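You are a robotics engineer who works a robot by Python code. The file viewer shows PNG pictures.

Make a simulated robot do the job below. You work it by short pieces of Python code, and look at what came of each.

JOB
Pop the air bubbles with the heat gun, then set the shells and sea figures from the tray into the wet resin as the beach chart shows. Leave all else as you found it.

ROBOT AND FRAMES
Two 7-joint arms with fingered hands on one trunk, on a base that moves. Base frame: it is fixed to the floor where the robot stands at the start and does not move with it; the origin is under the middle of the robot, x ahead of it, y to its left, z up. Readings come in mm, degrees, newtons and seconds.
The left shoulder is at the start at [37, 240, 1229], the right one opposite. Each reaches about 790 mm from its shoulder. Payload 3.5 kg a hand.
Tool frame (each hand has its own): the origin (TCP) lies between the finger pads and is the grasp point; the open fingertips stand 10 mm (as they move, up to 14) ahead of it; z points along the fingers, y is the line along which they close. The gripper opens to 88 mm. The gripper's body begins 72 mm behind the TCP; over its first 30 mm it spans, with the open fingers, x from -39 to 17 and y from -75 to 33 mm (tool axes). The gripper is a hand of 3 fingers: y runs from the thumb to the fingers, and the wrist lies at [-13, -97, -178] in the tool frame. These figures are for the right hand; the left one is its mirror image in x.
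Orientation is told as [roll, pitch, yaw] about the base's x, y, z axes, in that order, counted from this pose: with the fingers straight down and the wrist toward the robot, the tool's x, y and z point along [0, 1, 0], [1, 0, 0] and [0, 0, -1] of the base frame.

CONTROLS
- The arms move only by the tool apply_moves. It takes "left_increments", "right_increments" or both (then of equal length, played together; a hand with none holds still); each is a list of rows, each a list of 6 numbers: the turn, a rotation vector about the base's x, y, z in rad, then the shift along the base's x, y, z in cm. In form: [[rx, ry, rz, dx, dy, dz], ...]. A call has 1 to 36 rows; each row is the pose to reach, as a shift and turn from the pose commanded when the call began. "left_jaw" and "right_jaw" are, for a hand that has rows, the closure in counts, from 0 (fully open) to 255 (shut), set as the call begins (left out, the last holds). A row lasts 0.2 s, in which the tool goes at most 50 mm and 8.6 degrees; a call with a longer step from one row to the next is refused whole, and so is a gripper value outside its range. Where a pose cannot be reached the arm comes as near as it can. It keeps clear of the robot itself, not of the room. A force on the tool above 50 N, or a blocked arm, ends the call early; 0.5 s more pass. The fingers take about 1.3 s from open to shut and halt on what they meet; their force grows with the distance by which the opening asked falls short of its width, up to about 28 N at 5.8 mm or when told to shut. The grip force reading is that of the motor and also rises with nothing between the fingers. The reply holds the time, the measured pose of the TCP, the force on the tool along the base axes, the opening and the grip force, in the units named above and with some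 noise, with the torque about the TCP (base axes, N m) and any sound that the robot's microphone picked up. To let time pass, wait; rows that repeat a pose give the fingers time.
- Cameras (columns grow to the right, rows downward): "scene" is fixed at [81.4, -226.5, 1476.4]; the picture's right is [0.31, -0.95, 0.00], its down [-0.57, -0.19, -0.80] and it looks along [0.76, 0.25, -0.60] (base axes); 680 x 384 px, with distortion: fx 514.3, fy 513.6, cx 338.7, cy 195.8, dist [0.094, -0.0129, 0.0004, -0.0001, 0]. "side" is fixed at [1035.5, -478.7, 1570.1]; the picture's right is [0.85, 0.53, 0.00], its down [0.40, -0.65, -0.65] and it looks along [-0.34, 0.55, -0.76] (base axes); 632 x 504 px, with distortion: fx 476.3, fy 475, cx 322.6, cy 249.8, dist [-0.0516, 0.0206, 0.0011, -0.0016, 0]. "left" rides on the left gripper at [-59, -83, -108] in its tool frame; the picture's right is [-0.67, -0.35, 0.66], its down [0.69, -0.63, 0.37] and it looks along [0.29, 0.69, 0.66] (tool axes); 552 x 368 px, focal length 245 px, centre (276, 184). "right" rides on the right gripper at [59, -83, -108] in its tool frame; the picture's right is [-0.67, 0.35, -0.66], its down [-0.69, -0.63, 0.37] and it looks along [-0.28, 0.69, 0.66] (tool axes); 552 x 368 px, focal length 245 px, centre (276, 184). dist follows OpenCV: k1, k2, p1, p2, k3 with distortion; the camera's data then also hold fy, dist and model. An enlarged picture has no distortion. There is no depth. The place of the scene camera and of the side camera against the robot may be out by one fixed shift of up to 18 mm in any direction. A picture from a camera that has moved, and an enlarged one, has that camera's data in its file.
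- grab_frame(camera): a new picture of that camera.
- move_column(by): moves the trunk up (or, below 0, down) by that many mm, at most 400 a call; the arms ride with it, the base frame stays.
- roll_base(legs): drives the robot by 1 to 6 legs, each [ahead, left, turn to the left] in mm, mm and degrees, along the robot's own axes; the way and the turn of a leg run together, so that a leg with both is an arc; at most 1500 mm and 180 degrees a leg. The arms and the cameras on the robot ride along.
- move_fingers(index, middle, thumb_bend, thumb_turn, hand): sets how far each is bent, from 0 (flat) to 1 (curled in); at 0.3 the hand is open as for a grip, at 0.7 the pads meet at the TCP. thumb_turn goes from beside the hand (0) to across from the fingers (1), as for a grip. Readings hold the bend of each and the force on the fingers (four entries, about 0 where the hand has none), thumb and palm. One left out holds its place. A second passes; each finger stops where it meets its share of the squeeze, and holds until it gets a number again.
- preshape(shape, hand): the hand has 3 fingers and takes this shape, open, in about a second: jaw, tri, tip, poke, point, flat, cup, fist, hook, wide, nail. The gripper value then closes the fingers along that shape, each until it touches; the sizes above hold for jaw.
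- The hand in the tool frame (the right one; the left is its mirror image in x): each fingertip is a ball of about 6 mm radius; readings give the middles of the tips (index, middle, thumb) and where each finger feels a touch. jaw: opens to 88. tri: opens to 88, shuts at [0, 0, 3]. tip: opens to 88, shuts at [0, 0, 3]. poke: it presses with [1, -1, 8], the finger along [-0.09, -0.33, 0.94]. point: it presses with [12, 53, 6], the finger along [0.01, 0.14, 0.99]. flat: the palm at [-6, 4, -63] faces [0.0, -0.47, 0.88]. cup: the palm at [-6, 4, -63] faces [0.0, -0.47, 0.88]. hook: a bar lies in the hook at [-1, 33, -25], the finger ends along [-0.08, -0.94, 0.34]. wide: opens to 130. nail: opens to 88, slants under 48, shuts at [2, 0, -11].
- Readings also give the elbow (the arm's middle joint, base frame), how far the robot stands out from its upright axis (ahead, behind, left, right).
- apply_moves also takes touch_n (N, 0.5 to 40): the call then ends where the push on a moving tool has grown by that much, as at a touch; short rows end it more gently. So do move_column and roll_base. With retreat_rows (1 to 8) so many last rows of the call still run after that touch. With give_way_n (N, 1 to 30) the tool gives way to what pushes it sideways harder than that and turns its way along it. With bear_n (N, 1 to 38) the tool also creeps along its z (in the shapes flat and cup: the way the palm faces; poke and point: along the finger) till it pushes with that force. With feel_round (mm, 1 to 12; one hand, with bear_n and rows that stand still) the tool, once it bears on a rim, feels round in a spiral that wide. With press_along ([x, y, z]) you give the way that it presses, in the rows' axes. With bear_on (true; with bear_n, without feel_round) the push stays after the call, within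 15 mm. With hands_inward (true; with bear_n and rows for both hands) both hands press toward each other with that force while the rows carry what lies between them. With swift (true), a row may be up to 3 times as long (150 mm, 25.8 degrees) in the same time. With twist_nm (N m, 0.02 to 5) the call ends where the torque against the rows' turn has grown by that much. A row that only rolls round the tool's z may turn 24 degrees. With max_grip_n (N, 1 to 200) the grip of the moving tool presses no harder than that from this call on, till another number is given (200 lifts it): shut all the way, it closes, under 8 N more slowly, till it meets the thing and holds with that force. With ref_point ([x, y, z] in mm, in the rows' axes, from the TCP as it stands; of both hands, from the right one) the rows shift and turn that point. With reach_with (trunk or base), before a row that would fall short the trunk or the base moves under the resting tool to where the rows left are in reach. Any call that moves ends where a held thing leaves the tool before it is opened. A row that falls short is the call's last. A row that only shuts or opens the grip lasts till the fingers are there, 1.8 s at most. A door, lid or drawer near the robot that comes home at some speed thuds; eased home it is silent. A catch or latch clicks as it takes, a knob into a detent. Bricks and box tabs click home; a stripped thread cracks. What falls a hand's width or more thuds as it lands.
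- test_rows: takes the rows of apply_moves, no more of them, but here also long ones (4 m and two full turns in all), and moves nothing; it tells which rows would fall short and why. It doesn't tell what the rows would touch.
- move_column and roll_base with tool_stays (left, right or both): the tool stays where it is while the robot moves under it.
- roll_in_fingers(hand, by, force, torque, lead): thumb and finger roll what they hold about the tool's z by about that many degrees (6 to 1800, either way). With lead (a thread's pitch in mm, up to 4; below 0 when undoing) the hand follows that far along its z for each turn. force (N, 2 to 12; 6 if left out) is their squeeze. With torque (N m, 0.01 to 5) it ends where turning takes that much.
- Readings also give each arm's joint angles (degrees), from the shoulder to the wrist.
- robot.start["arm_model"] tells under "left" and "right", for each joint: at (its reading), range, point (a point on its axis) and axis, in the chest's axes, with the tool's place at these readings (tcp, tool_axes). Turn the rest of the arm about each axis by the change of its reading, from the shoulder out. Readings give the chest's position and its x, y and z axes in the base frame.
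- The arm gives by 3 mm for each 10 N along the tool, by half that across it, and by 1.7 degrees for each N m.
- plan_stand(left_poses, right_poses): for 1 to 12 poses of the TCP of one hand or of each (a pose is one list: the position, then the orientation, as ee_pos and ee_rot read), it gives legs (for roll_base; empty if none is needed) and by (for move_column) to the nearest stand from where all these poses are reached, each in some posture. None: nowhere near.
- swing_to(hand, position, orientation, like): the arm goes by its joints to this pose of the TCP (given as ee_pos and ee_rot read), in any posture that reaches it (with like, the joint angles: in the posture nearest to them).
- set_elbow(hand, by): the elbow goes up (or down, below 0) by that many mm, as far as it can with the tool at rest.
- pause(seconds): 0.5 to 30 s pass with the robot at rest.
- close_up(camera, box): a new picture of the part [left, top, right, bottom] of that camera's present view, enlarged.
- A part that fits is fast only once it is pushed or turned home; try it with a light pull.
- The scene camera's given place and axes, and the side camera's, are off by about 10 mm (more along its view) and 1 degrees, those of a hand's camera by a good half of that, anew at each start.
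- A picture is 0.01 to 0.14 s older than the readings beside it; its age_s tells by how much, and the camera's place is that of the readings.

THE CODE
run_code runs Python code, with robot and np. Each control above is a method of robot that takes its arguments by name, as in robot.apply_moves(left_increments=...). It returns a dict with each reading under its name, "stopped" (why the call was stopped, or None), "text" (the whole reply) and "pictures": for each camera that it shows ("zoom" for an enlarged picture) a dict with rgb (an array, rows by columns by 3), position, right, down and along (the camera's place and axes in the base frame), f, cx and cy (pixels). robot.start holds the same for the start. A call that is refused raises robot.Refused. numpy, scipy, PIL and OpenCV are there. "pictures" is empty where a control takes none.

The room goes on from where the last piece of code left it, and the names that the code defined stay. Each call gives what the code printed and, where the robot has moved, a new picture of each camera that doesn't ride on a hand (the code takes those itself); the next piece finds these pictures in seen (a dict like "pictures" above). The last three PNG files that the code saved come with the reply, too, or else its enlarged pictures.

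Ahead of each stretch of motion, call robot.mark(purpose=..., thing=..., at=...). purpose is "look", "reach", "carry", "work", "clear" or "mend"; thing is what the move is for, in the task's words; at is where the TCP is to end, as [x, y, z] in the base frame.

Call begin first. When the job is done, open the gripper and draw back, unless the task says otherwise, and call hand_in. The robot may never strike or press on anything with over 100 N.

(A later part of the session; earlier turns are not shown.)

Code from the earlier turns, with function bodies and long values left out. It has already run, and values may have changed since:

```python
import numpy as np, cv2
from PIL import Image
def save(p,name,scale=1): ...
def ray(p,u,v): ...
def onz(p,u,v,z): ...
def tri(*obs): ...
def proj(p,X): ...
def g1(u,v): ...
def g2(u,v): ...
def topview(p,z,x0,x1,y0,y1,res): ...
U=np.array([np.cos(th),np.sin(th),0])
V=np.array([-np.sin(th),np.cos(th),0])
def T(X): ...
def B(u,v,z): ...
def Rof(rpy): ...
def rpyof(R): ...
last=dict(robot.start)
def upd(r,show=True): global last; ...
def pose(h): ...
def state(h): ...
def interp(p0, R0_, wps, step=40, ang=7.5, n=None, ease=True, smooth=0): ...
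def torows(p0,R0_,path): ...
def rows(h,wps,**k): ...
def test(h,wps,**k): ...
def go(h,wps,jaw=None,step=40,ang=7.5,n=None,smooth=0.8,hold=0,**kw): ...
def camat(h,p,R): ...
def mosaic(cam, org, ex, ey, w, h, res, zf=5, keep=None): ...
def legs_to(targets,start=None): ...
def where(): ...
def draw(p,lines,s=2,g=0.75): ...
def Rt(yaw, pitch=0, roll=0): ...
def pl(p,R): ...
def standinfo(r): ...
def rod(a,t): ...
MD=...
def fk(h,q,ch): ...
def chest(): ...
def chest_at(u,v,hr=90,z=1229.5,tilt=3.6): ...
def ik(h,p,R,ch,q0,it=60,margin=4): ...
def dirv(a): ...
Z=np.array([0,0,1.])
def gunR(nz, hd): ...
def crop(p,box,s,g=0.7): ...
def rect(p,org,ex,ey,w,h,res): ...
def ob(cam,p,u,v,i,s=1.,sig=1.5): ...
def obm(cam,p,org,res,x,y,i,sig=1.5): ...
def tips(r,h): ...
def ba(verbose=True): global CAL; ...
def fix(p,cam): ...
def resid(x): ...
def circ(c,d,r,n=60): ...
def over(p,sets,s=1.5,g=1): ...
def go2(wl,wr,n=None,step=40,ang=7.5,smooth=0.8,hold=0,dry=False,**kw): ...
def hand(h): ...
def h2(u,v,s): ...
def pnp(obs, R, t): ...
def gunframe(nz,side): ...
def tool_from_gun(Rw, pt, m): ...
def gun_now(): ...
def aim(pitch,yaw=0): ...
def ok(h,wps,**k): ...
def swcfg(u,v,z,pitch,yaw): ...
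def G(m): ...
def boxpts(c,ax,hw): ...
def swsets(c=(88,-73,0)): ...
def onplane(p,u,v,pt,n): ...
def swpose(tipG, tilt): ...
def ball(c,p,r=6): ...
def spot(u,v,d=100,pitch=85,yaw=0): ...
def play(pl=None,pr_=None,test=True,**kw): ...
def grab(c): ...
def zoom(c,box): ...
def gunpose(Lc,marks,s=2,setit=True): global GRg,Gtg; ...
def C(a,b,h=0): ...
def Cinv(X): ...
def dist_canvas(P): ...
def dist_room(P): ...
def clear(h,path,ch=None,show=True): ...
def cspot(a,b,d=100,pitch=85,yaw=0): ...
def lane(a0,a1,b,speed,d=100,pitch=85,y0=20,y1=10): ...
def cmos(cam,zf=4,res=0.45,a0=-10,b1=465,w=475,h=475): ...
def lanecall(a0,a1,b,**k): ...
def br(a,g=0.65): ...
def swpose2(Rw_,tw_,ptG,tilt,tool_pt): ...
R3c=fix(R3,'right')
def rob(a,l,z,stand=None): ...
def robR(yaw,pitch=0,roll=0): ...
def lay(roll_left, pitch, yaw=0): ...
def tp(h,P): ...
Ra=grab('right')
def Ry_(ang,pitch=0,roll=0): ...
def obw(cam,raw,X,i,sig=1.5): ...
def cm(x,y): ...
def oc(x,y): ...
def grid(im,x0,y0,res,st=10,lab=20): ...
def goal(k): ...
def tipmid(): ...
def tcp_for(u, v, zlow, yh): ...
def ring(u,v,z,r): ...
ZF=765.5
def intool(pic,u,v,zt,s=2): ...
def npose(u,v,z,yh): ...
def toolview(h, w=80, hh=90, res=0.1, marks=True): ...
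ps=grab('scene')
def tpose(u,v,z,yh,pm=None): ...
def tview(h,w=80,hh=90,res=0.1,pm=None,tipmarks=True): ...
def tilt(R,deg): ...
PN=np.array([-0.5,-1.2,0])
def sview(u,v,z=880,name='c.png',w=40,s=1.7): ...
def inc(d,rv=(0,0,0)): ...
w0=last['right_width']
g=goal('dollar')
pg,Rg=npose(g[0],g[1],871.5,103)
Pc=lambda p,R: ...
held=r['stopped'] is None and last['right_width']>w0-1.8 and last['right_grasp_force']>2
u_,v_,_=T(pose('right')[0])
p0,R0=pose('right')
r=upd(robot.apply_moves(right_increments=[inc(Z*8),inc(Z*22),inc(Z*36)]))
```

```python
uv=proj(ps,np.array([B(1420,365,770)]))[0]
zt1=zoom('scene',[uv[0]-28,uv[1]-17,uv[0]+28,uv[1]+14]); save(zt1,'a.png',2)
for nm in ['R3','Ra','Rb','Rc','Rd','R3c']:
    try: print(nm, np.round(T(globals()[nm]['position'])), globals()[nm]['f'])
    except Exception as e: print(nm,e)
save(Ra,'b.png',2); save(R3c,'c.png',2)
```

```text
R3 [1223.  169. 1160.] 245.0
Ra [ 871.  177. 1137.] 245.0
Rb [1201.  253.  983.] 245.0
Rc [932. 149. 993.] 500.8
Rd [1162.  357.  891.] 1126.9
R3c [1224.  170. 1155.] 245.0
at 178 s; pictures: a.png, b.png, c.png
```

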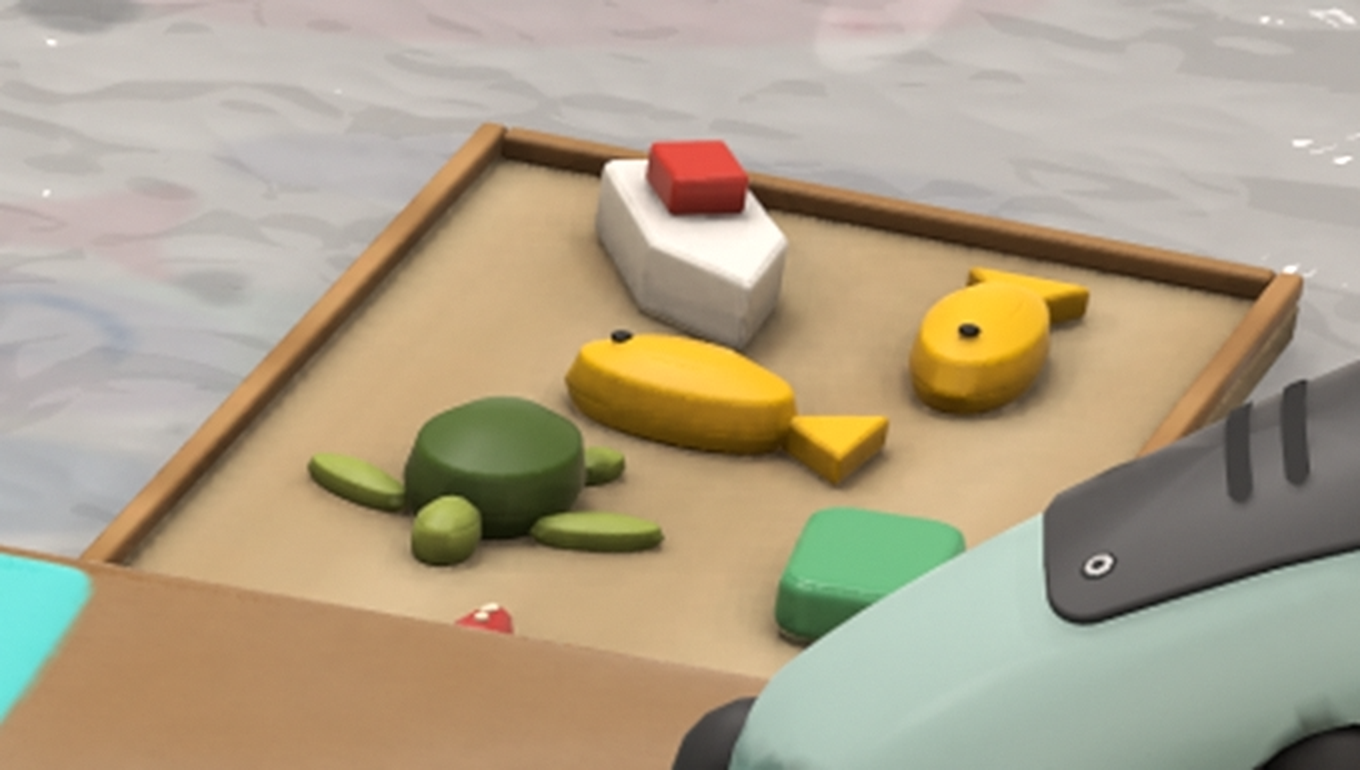

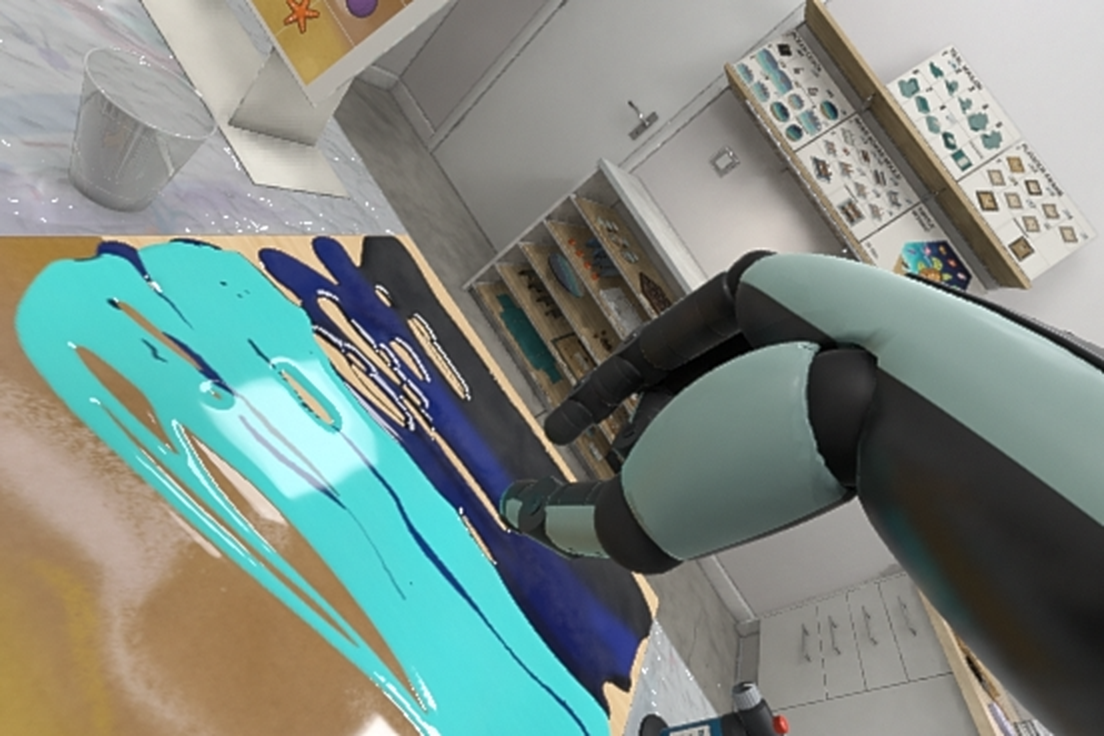

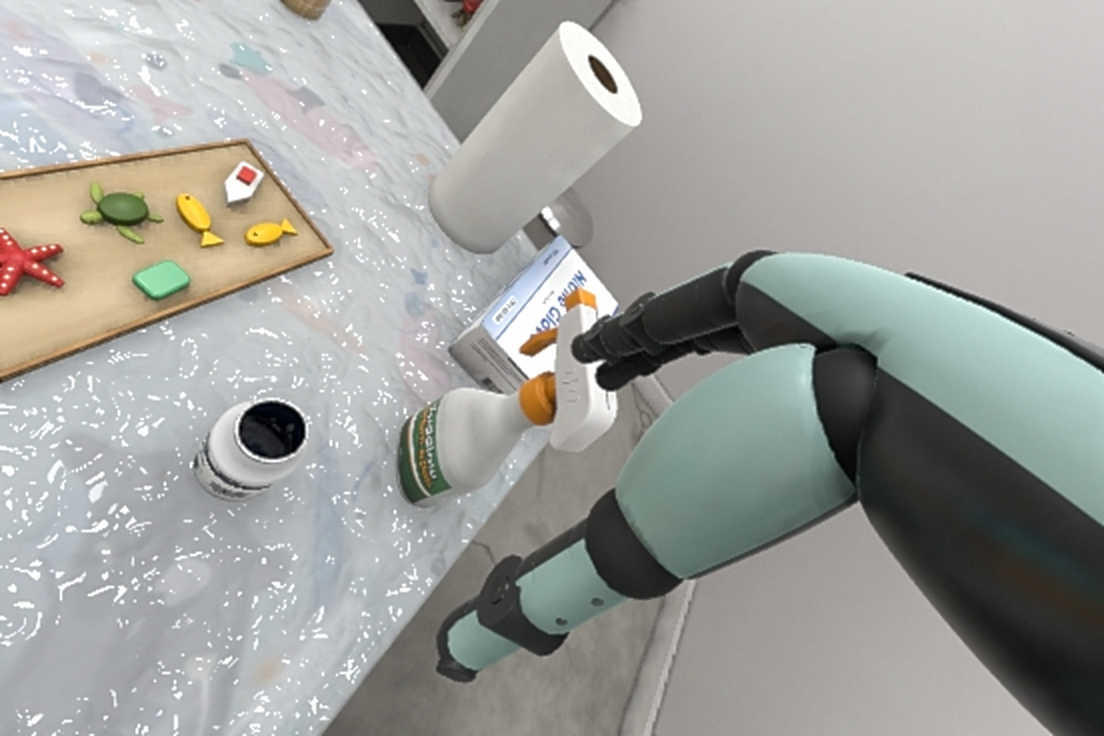

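```python
print(MD['right']['rng'].tolist(), MD['right'].get('at'))
ch=chest(); qn=np.array(last['right_joint angles'],float)
def scan(u,v,z,pitch=0,roll=0,h='right'):
    S=T(ch[0]+ch[1]@MD[h]['P'][1]); rad=np.degrees(np.arctan2(v-S[1],u-S[0])); out=[]
    q0,e,a,_=ik(h,B(u,v,z),Ry_(rad,pitch,roll),ch,qn,it=150)
    for sg in (-1,1):
        q=q0.copy(); lastok=None
        for d in range(0,181,4):
            q1,e,a,Ps=ik(h,B(u,v,z),Ry_(rad+sg*d,pitch,roll),ch,q,it=80,margin=2)
            if e>1.5 or a>1: break
            q=q1; lastok=(round(rad+sg*d),np.round(q).astype(int).tolist(),np.round(T(Ps[3])).astype(int).tolist())
        out.append(lastok)
    return round(rad),out
for nm,(u,v,z) in {'fishB':(1436,371,775),'fishA':(1473,339,775),'boat':(1488,387,775),'Y1':(979,411,885),'Y2':(1032,364,885),'boatG':(796,428,885),'pfishG':(727,353,885),'pinkG':(710,180,885)}.items():
    print(nm,scan(u,v,z))
```

```text
[[-66.0, 170.0], [-23.0, 147.0], [-147.0, 147.0], [2.0, 144.0], [-164.0, 164.0], [-164.0, 164.0], [-172.0, 172.0]] [ 31.6  70.5 -35.9 117.7  65.5 -77.6  74.9]
fishB (56, [(-36, [23, 58, -8, 11, 65, -96, 149], [1250, 182, 1086]), (132, [0, 72, -63, 22, 1, 65, 54], [1352, 124, 1106])])
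fishA (51, [(-41, [10, 61, -5, 23, 75, -101, 157], [1299, 153, 1081]), (131, [-8, 69, -48, 17, -10, 70, 52], [1364, 103, 1096])])
boat (53, [(-11, [11, 63, -14, 23, 66, -79, 127], [1300, 154, 1085]), (105, [-6, 60, 20, 16, 128, -55, -60], [1352, 107, 1083])])
Y1 (109, [(-23, [71, 14, 89, 29, -49, -126, 170], [973, 171, 1130]), (229, [56, 47, -27, 19, 131, -121, -80], [1102, 223, 1136])])
Y2 (105, [(-47, [81, 10, 119, 55, -74, -117, 170], [939, 155, 1156]), (285, [48, 54, -39, 47, 148, -151, -91], [1151, 220, 1122])])
boatG (125, [(49, [73, 16, -33, 11, 39, -94, 126], [935, 147, 1148]), (185, [67, 32, -27, 11, 108, -76, -57], [1011, 200, 1147])])
pfishG (135, [(51, [75, 6, -34, 11, 40, -101, 135], [901, 108, 1148]), (203, [70, 24, -33, 11, 113, -82, -62], [970, 176, 1148])])
pinkG (151, [(35, [56, -20, 11, 49, 10, -148, 170], [899, -5, 1057]), (279, [74, 10, -53, 17, 136, -124, -85], [913, 121, 1142])])
at 178 s; pictures: none, as the robot has not moved
```

```python
print([l for l in r['text'].split('\n') if not l.startswith(('left_','right_'))])
where()
save(zoom('scene',[440,150,680,384]),'a.png',2)
p=grab('left'); save(p,'b.png',2); p=grab('right'); save(p,'c.png',2)
```

```text
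['t: 178.4', "right joints allow a turn about the tool's z of: [40.0, -330.0]", 'trunk travel left (down, up): [-301.0, 154.0]', 'robot x, y, heading: [1268.6, -641.7, 123.7]', 'stands out: [477.0, 310.0, 549.0, 429.0]', 'chest position: [1275.6, -649.7, 1225.1]', 'chest axes: [[-0.5549, 0.8294, -0.0646], [-0.8312, -0.556, -0.0004], [-0.0362, 0.0534, 0.9979]]']
robot uv [ 998.  -256.9] heading rel 133.45 stands [477.0, 310.0, 549.0, 429.0]
at 178 s; pictures: a.png, b.png, c.png
```

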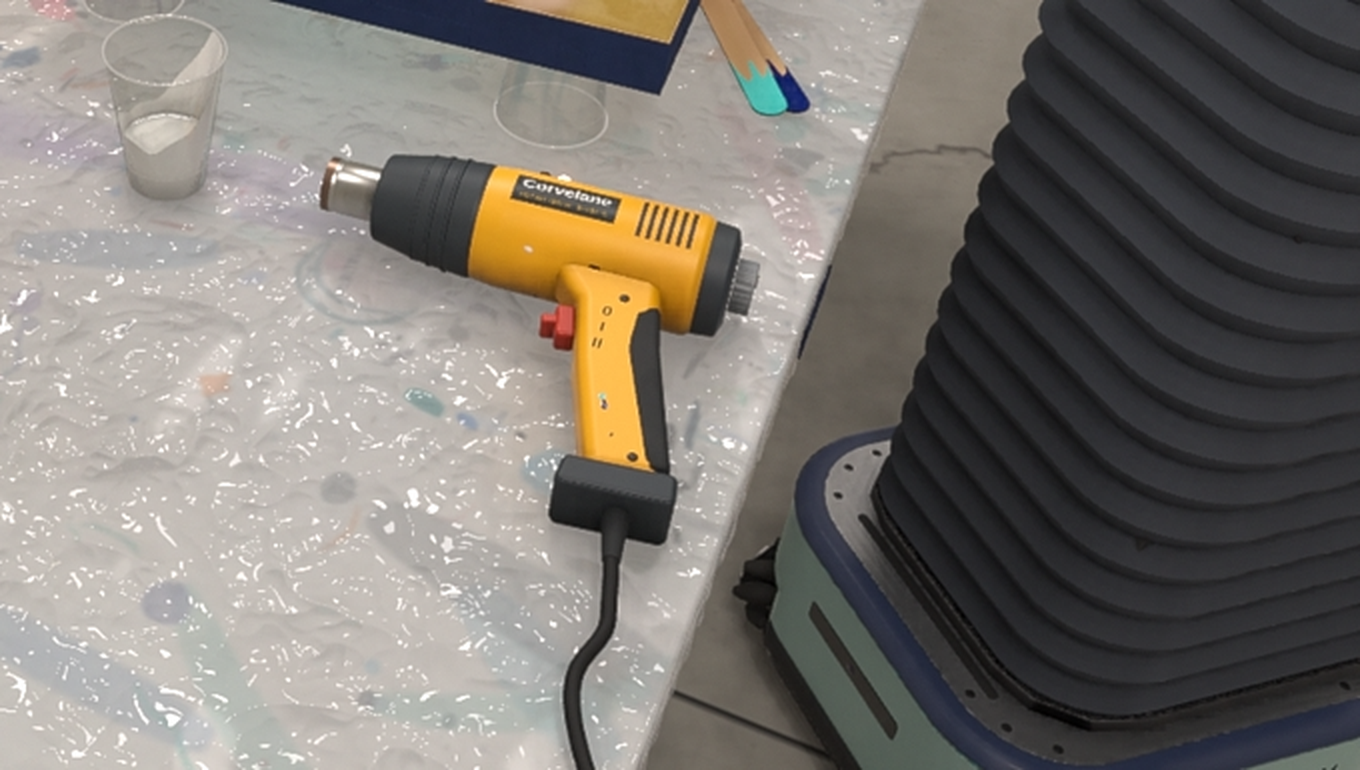

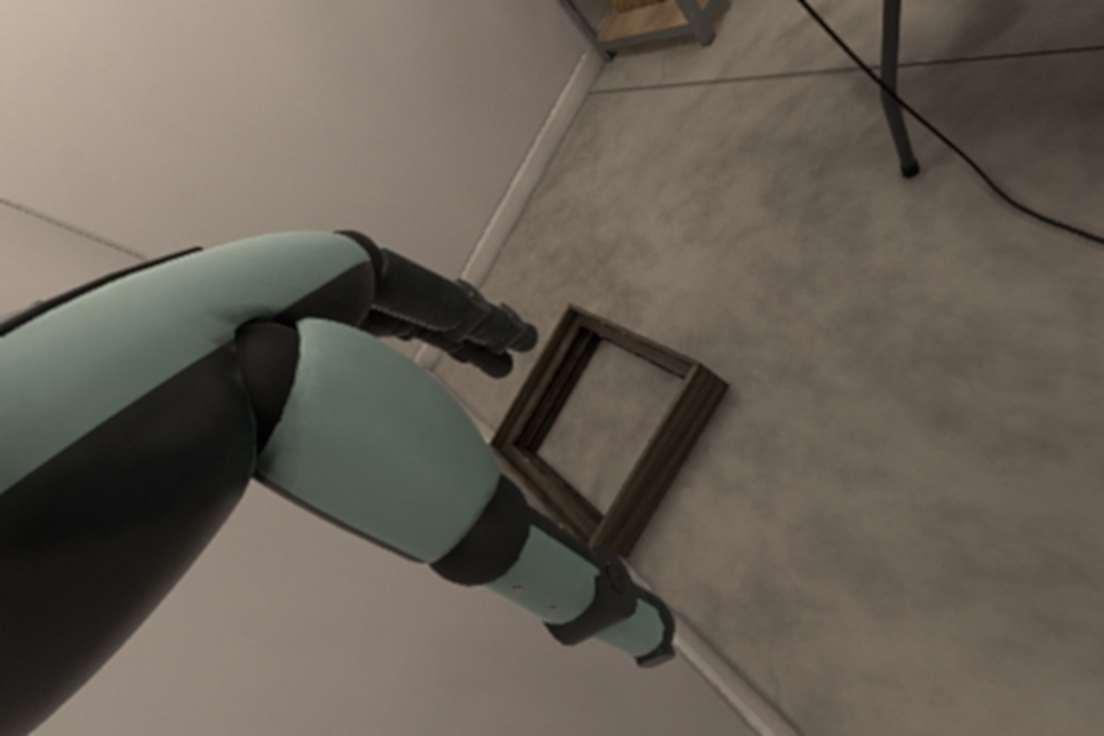

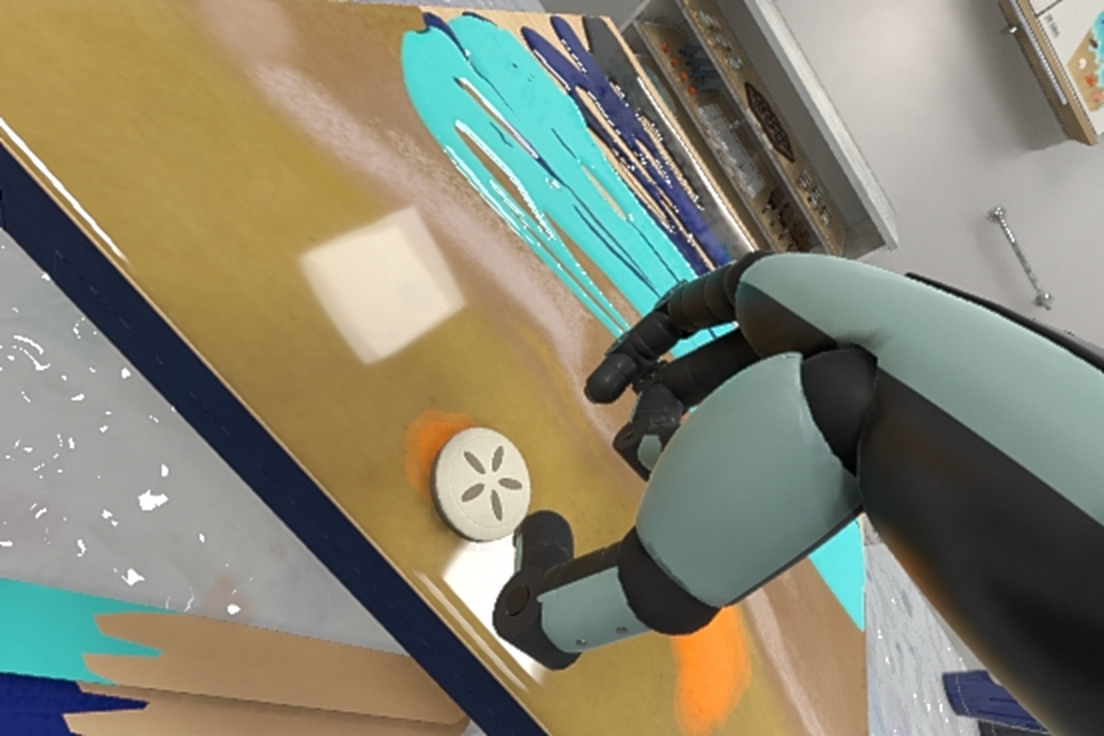

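```python
PT3=np.array([-1.0,-1.2,0]); SH={'pm':PT3}
def hpose(u,v,z,yh,tl=0):
    R=tilt(Ry_(yh),tl); return B(u,v,z)-R@SH['pm'],R
def yhead():
    R=pose('right')[1]; return np.degrees(np.arctan2(R[:,1]@V,R[:,1]@U))
def here():
    p,R=pose('right'); return T(p+R@SH['pm'])
def path(wps,yh0=None,step=45,ang=8.0,smooth=0.9,tl=0):
    # wps: (u,v,z,heading); headings are unwrapped, so long turns keep their sense
    u,v,z=here(); y=yhead()
    if yh0 is not None: y+=360*round((yh0-y)/360)
    W=np.array([(u,v,z,y)]+list(wps),float); d=np.diff(W,axis=0)
    c=np.r_[0,np.cumsum(np.maximum(np.maximum(np.linalg.norm(d[:,:3],axis=1)/step,np.abs(d[:,3])/ang),1e-3))]; tot=c[-1]
    n=max(1,int(np.ceil(tot+(1.2 if tot>2 else 0)))); w=np.ones(n)
    if n>=4: w[0]=0.5; w[-1]=0.3
    f=lambda t: np.array([np.interp(t,c,W[:,k]) for k in range(4)]); out=[]
    for t in np.cumsum(w)/w.sum()*tot:
        h=max(0,min(smooth,t,tot-t)); x=np.mean([f(t+e*h) for e in np.linspace(-1,1,9)],0); out.append(hpose(*x,tl=tl*t/tot))
    return out
def mk(purpose,thing,p): robot.mark(purpose=purpose,thing=thing,at=[round(float(x)) for x in p])
def cnt(w): return int(round(255*(1-w/88)))
def brief():
    print('at',np.round(here(),1),round(yhead(),1),{k:last.get('right_'+k) for k in ['wrist_force','width','grasp_force','finger forces','fingertips','touch']})
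def run(P,**kw):
    rw=torows(*pose('right'),P); t=robot.test_rows(right_increments=rw)['text']
    if not t.startswith('every row'): print('NOT RUN',t[:500]); return None
    r=upd(robot.apply_moves(right_increments=rw,**kw)); brief()
    h=[l for l in r['text'].split('\n') if l.startswith('heard')]
    if h: print(h)
    return r
# refine the glass from the scene picture
Image.fromarray(grid(rect(zt1,B(1340,430,772.5),U,-V,190,130,0.2),1340,430,0.2)).save('b.png')
P=path([(900,205,935,95),(1200,300,930,35),(1370,328,840,8),(1386,329,800,5),(1386,329,788,5)]); print(len(P),tp('right',P)); c=clear('right',P)
if tp('right',P).startswith('every') and min(v[0] for v in c.values())>15:
    mk('reach','green sea glass',hpose(1386,329,775,5)[0])
    r=upd(robot.preshape(shape='tri',hand='right'))
    r=run(P,right_jaw=cnt(42))
    Image.fromarray(tview(ZF+8,pm=SH['pm'])).save('a.png'); save(grab('right'),'c.png',2)
```

```text
16 every row is in reach
right {'wrist': (105, 'navy', 15), 'flange': (67, 'navy', 15), 'cam': (120, 'table', 15), 'knuckles': (72, 'table', 15), 'forearm(low elbow)': (63, 'canvas', 15), 'elbow(low)': (69, 'canvas', 15)}
t 179.3 stopped None
t 184.4 stopped None
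at [1386.8  329.1  789.1] 5.2 {'wrist_force': [-0.3, 0.0, 0.7], 'width': 42.4, 'grasp_force': 0.0, 'finger forces': [0.0, 0.0, 0.1, 0.1, 0.1, 0.0], 'fingertips': [[7.3, 27.5, 3.2], [-6.8, 27.4, 2.7], [-0.7, -27.5, 2.0]], 'touch': [[-0.7, 18.2, -5.5], None, [-1.6, -19.3, -6.2]]}
at 184 s; pictures: scene, side, b.png, a.png, c.png
```

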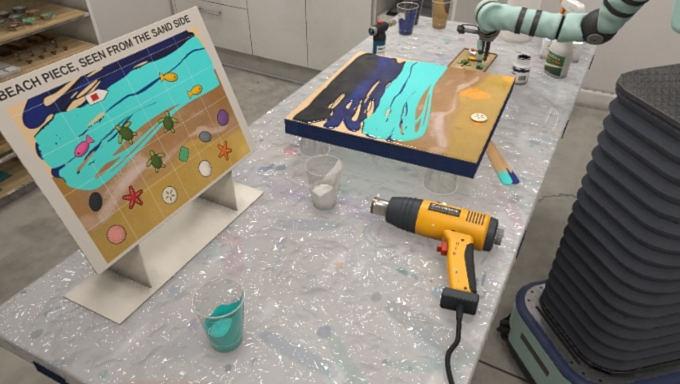

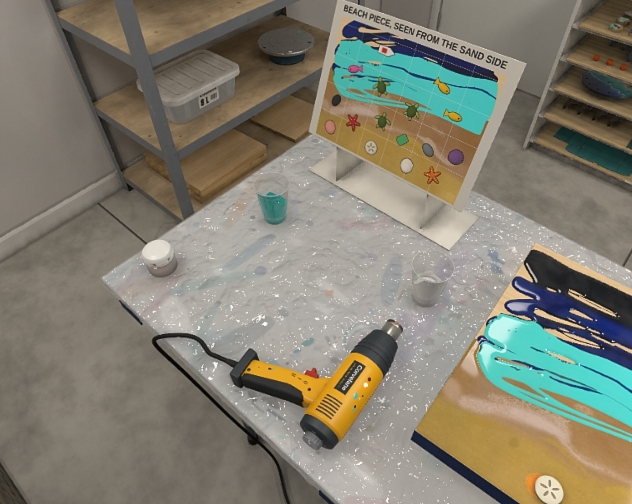

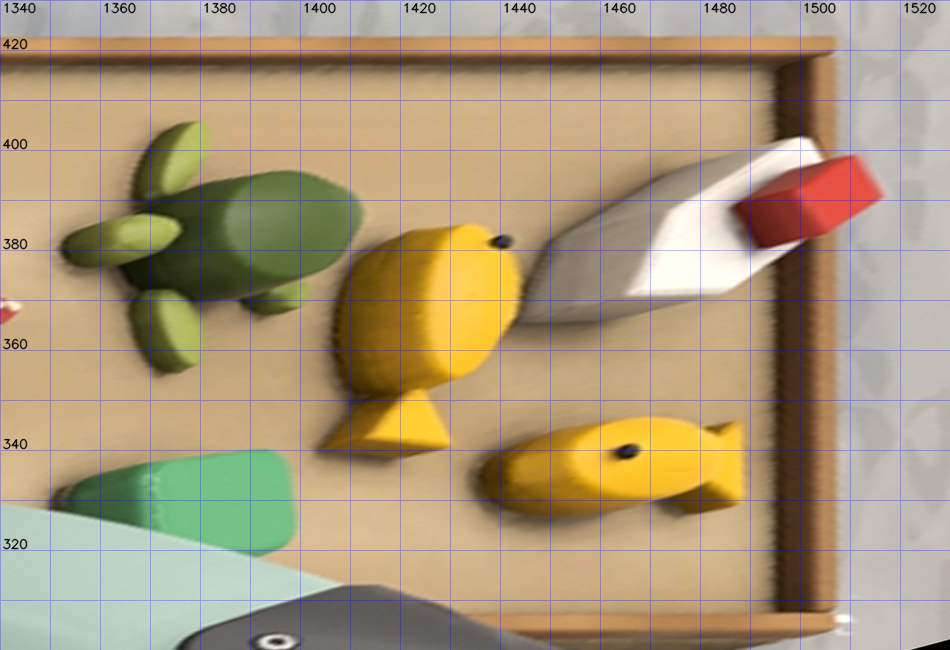

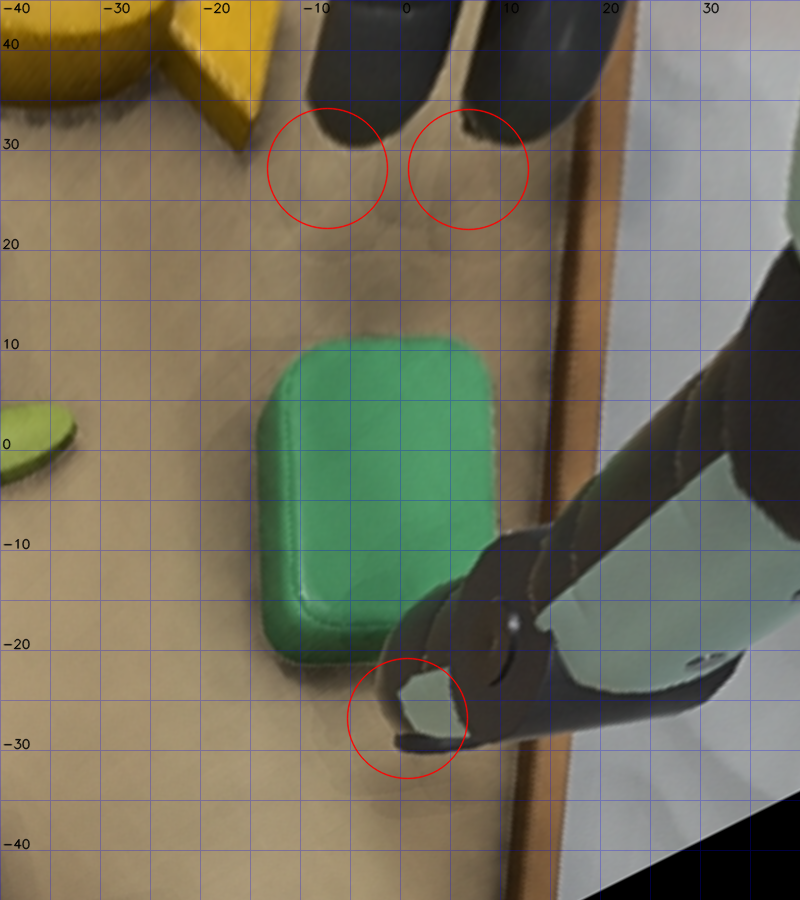

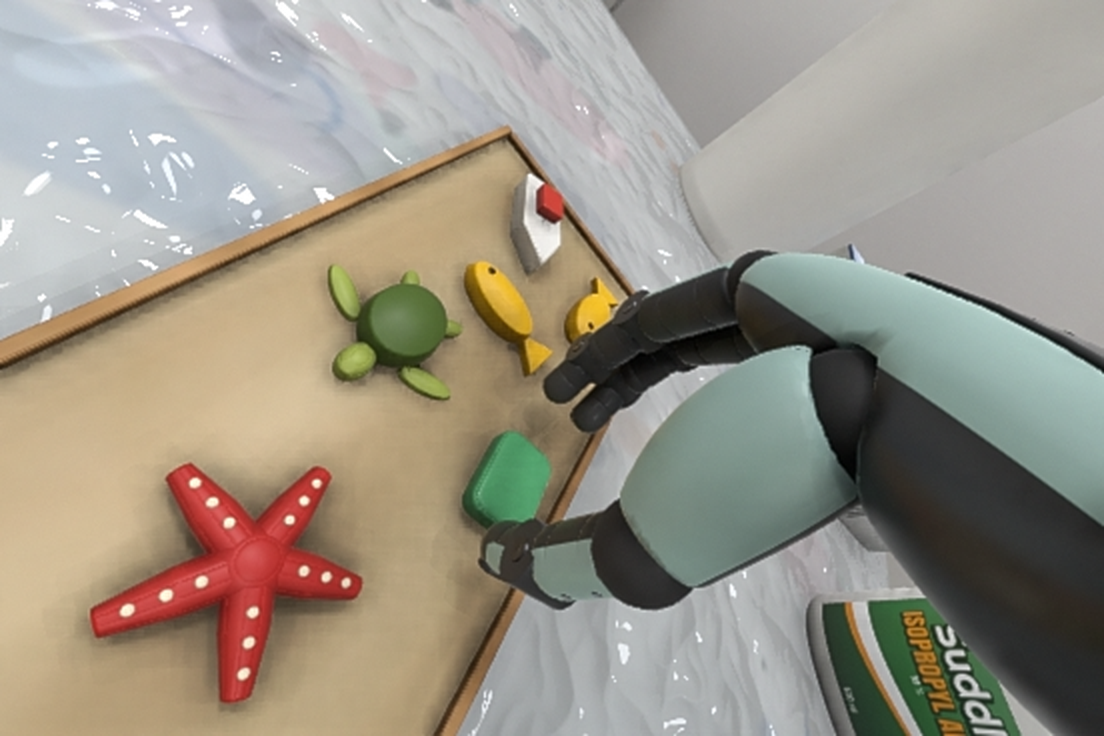

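```python
def pic2t(x,y):
    p,R=pose('right'); return T(p+R@SH['pm']-R[:,0]*x+R[:,1]*y)[:2]
def down(x,y,dy=0,z=775.3,tl=-1.0,**kw):
    u,v=pic2t(x,y); yh=yhead()+dy; z0=here()[2]
    return run([hpose(u,v,zz,yh,tl) for zz in (z0-0.35*(z0-z),z+1.5,z)],**kw)
def shut(N,bear=None,n=1):
    kw={} if bear is None else {'bear_n':bear}
    r=upd(robot.apply_moves(right_increments=[[0]*6]*n,right_jaw=255,max_grip_n=N,**kw)); brief(); return r
def lift(ds=(5,14,24)):
    r=upd(robot.apply_moves(right_increments=[inc(Z*d) for d in ds])); brief(); return r
r=down(-0.3,-2.7,1.5)
r=shut(2.5)
Image.fromarray(tview(here()[2]-1.8,pm=SH['pm'])).save('a.png')
if last['right_grasp_force']>1.5:
    g=goal('glass'); mk('carry','green sea glass',hpose(g[0],g[1],884,51)[0])
    r=lift()
    Image.fromarray(tview(here()[2]-1.8,pm=SH['pm'])).save('b.png'); z_=sview(*here(),w=30)
```

```text
t 185.2 stopped None
at [1383.4  328.3  775.7] 6.6 {'wrist_force': [0.5, 0.9, 1.8], 'width': 42.4, 'grasp_force': 0.1, 'finger forces': [0.0, 0.0, 0.1, 0.0, 1.9, 0.0], 'fingertips': [[7.3, 27.5, 3.2], [-6.8, 27.4, 2.7], [-0.7, -27.5, 2.0]], 'touch': [None, None, [3.9, -31.2, 9.7]]}
t 186.7 stopped None
at [1383.1  328.6  775.8] 6.6 {'wrist_force': [-1.2, -1.0, 2.6], 'width': 24.6, 'grasp_force': 2.4, 'finger forces': [0.9, 1.6, 0.0, 0.1, 5.3, 0.0], 'fingertips': [[7.1, 15.9, 4.0], [-6.8, 15.4, 3.5], [0.1, -24.5, 1.3]], 'touch': [[6.8, 11.3, 4.2], [-7.4, 11.6, 2.9], [2.0, -24.3, 7.7]]}
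t 187.7 stopped None
at [1383.5  328.3  799. ] 6.6 {'wrist_force': [0.4, 0.0, 0.2], 'width': 24.6, 'grasp_force': 2.6, 'finger forces': [1.0, 1.7, 0.1, 0.1, 2.8, 0.0], 'fingertips': [[7.1, 15.9, 4.0], [-6.9, 14.8, 4.4], [0.1, -24.5, 1.3]], 'touch': [[7.0, 11.3, 3.9], [-6.9, 11.5, 2.9], [-0.6, -19.0, 3.2]]}
at 188 s; pictures: scene, side, a.png, b.png, c.png
```

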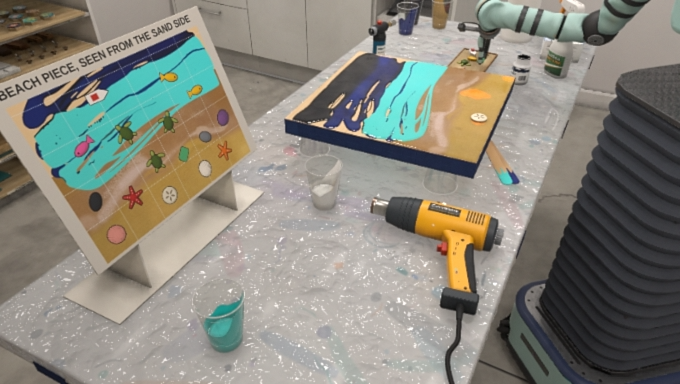

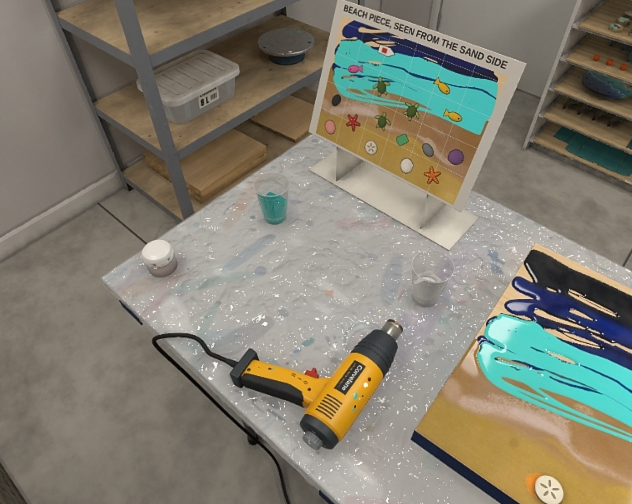

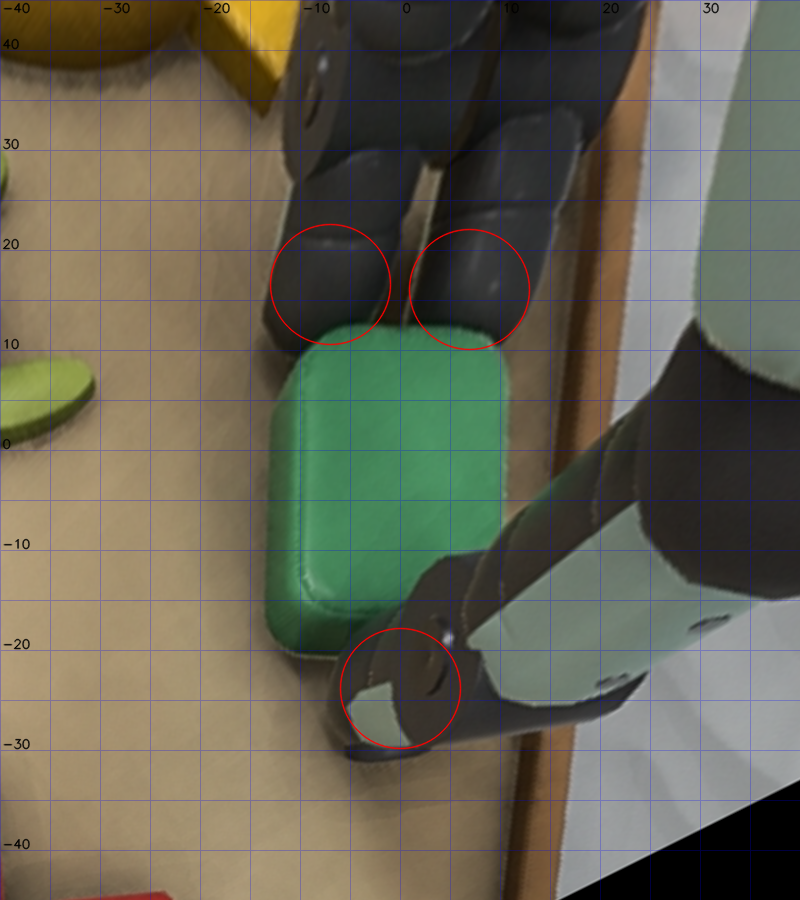

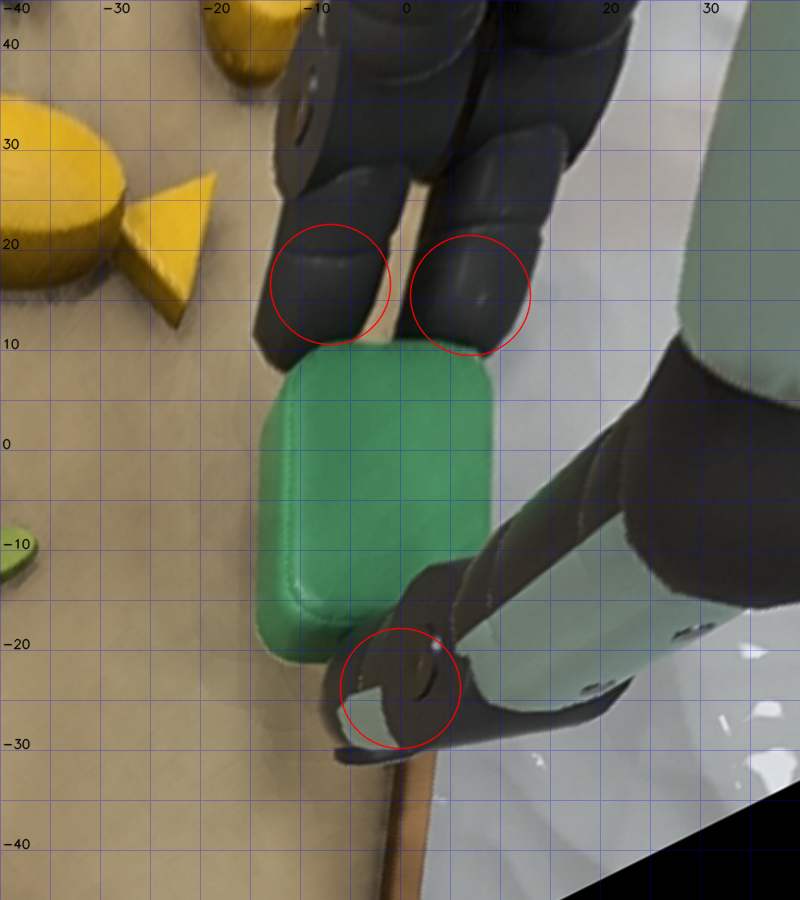

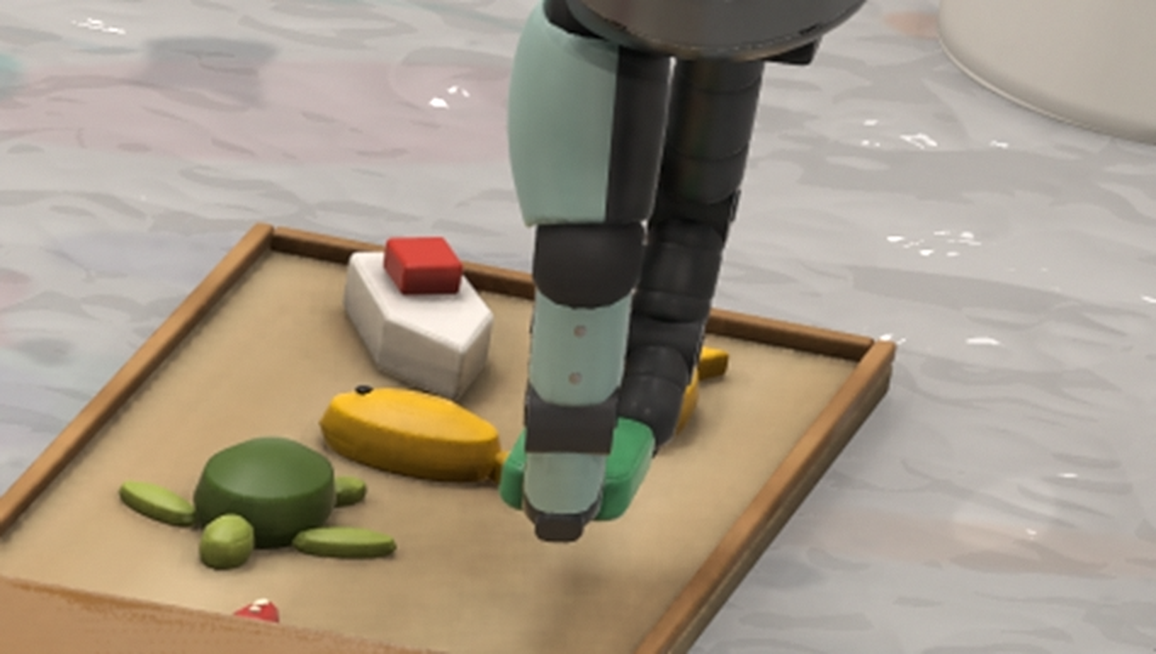

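```python
def inhand(w=50,hh=50,res=0.06,zt=1.8):
    p,R=pose('right'); z=zoom('right',[215,175,335,285]); c=p+R@(SH['pm']+np.array([0,0,zt]))
    return rect(z,c+R[:,0]*w/2+R[:,1]*hh/2,-R[:,0],-R[:,1],w,hh,res)
i0=inhand(); t0=last['t']
r=upd(robot.pause(seconds=1.5)); brief()
i1=inhand()
Image.fromarray(np.hstack([grid(i0,-25,25,0.06,st=5,lab=10),grid(i1,-25,25,0.06,st=5,lab=10)])).save('a.png')
```

```text
t 189.2 stopped None
at [1383.6  328.3  798.7] 6.6 {'wrist_force': [1.1, 0.3, -0.2], 'width': 23.6, 'grasp_force': 2.1, 'finger forces': [1.4, 1.7, 0.0, 0.1, 3.2, 0.0], 'fingertips': [[7.9, 16.5, 2.8], [-6.6, 15.5, 2.3], [0.4, -23.3, 3.5]], 'touch': [[6.4, 11.0, 3.2], [-6.1, 10.9, 3.4], [0.4, -18.5, 2.6]]}
at 189 s; pictures: scene, side, a.png
```

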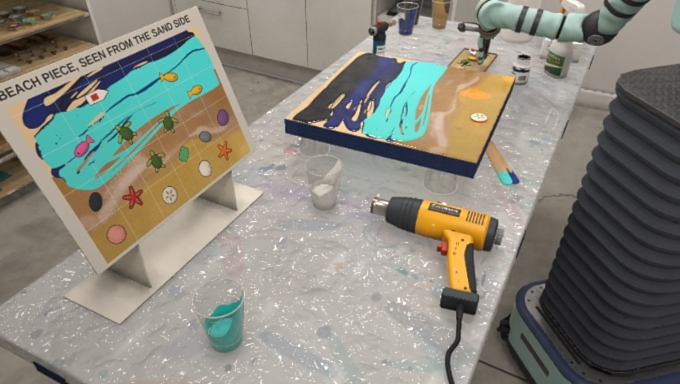

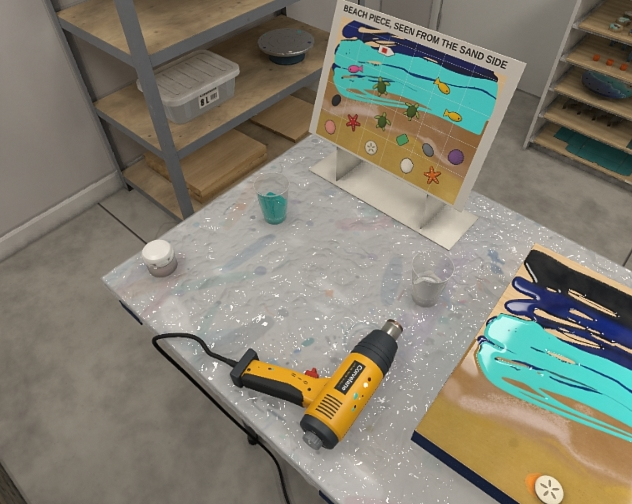

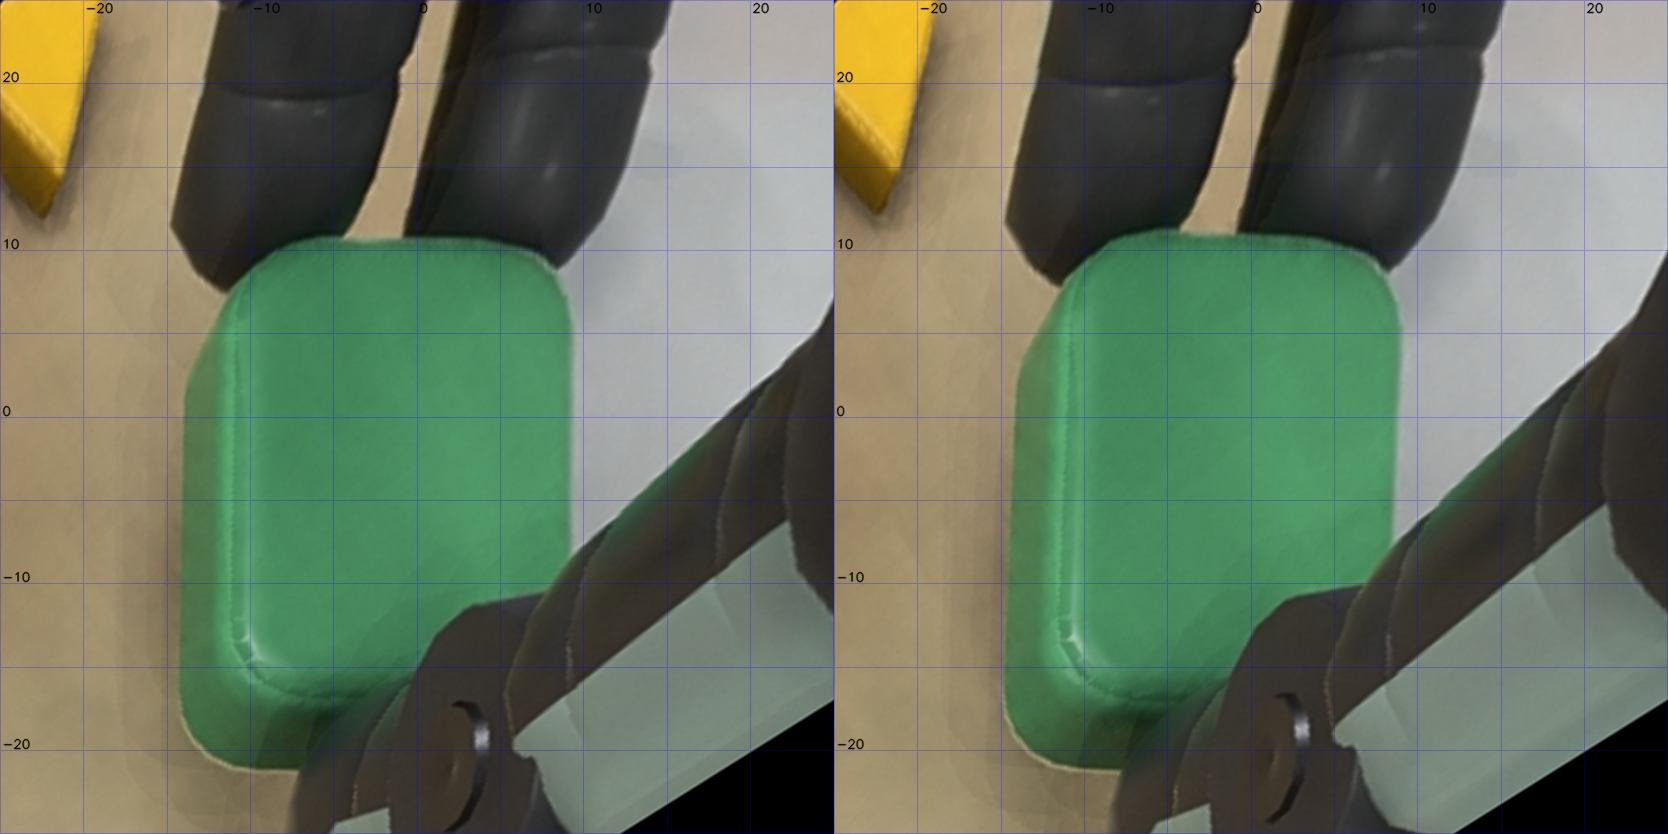

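```python
uv=proj(ps,np.array([B(1383.5,328.3,799)]))[0]
w=30; z_b=zoom('scene',[uv[0]-w,uv[1]-w*0.7,uv[0]+w,uv[1]+w*0.425])
a=rect(z_,B(1383.5,355,815),-V,-Z,54,36,0.07); b=rect(z_b,B(1383.5,355,815),-V,-Z,54,36,0.07)
Image.fromarray(np.hstack([grid(a,0,815,0.07,st=2,lab=10),grid(b,0,815,0.07,st=2,lab=10)])).save('a.png')
```

```text
at 189 s; pictures: a.png
```

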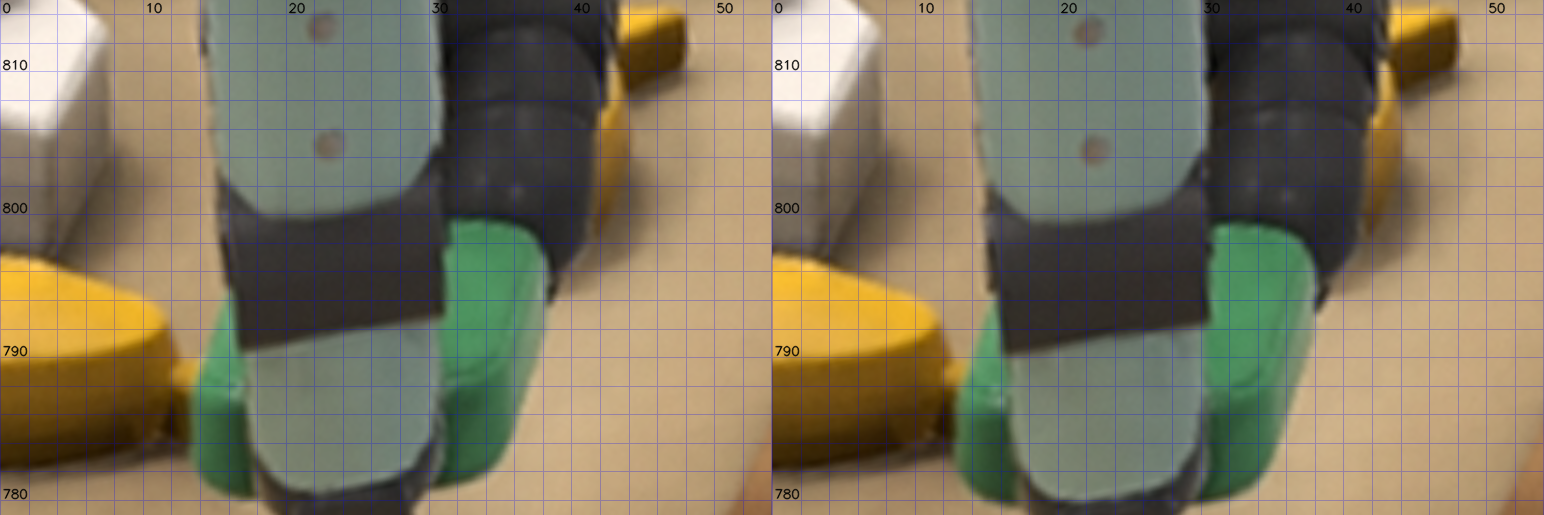

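```python
def ppos(key,yh,x,y):
    g=goal(key); a=np.radians(yh); ey=np.array([np.cos(a),np.sin(a)]); ex=np.array([np.sin(a),-np.cos(a)])
    return np.array(g[:2])-x*ex-y*ey
def carry(key,yh,x,y,z,yh0=None,tl=0,dry=False,via=None,zc=925,**kw):
    u,v=ppos(key,yh,x,y); u0,v0,z0=here(); y0=yhead()
    if yh0 is not None: y0+=360*round((yh0-y0)/360)
    L=np.hypot(u-u0,v-v0); f=lambda t:(u0+(u-u0)*t,v0+(v-v0)*t); t1=float(np.clip((u0-1210)/(u0-u),0,0.45))
    w=via or [(*f(t1*0.35),880,y0+(yh-y0)*0.08),(*f(t1),zc,y0+(yh-y0)*0.3),(*f(1-25/L),zc-5,y0+(yh-y0)*0.97)]
    P=path(list(w)+[(u,v,z+22,yh)],yh0=y0,tl=tl)+[hpose(u,v,z+d,yh,tl) for d in (11,3.5,0)]
    c=clear('right',P); print(len(P),tp('right',P))
    if dry: return P
    if min(v_[0] for v_ in c.values())<15: print('too close'); return None
    return run(P,**kw)
r=carry('glass',51,-1,-3.3,885,tl=0)
Image.fromarray(tview(here()[2]-2.8,pm=SH['pm'])).save('a.png'); z_=sview(*here(),w=35)
```

```text
right {'wrist': (129, 'navy', 0), 'flange': (84, 'navy', 0), 'cam': (106, 'canvas', 15), 'knuckles': (58, 'canvas', 15), 'forearm(low elbow)': (66, 'spray', 0), 'elbow(low)': (65, 'spray', 3)}
16 every row is in reach
t 193.3 stopped None
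at [932.6 254.2 885.1] 51.1 {'wrist_force': [0.1, -0.3, 0.3], 'width': 24.1, 'grasp_force': 2.8, 'finger forces': [1.2, 2.2, 0.1, 0.0, 3.3, 0.1], 'fingertips': [[7.9, 16.5, 2.8], [-6.6, 15.5, 2.3], [-0.9, -23.1, 3.1]], 'touch': [[7.1, 10.9, 3.8], [-6.2, 10.9, 2.9], [0.1, -19.4, 3.1]]}
at 193 s; pictures: scene, side, a.png, c.png
```

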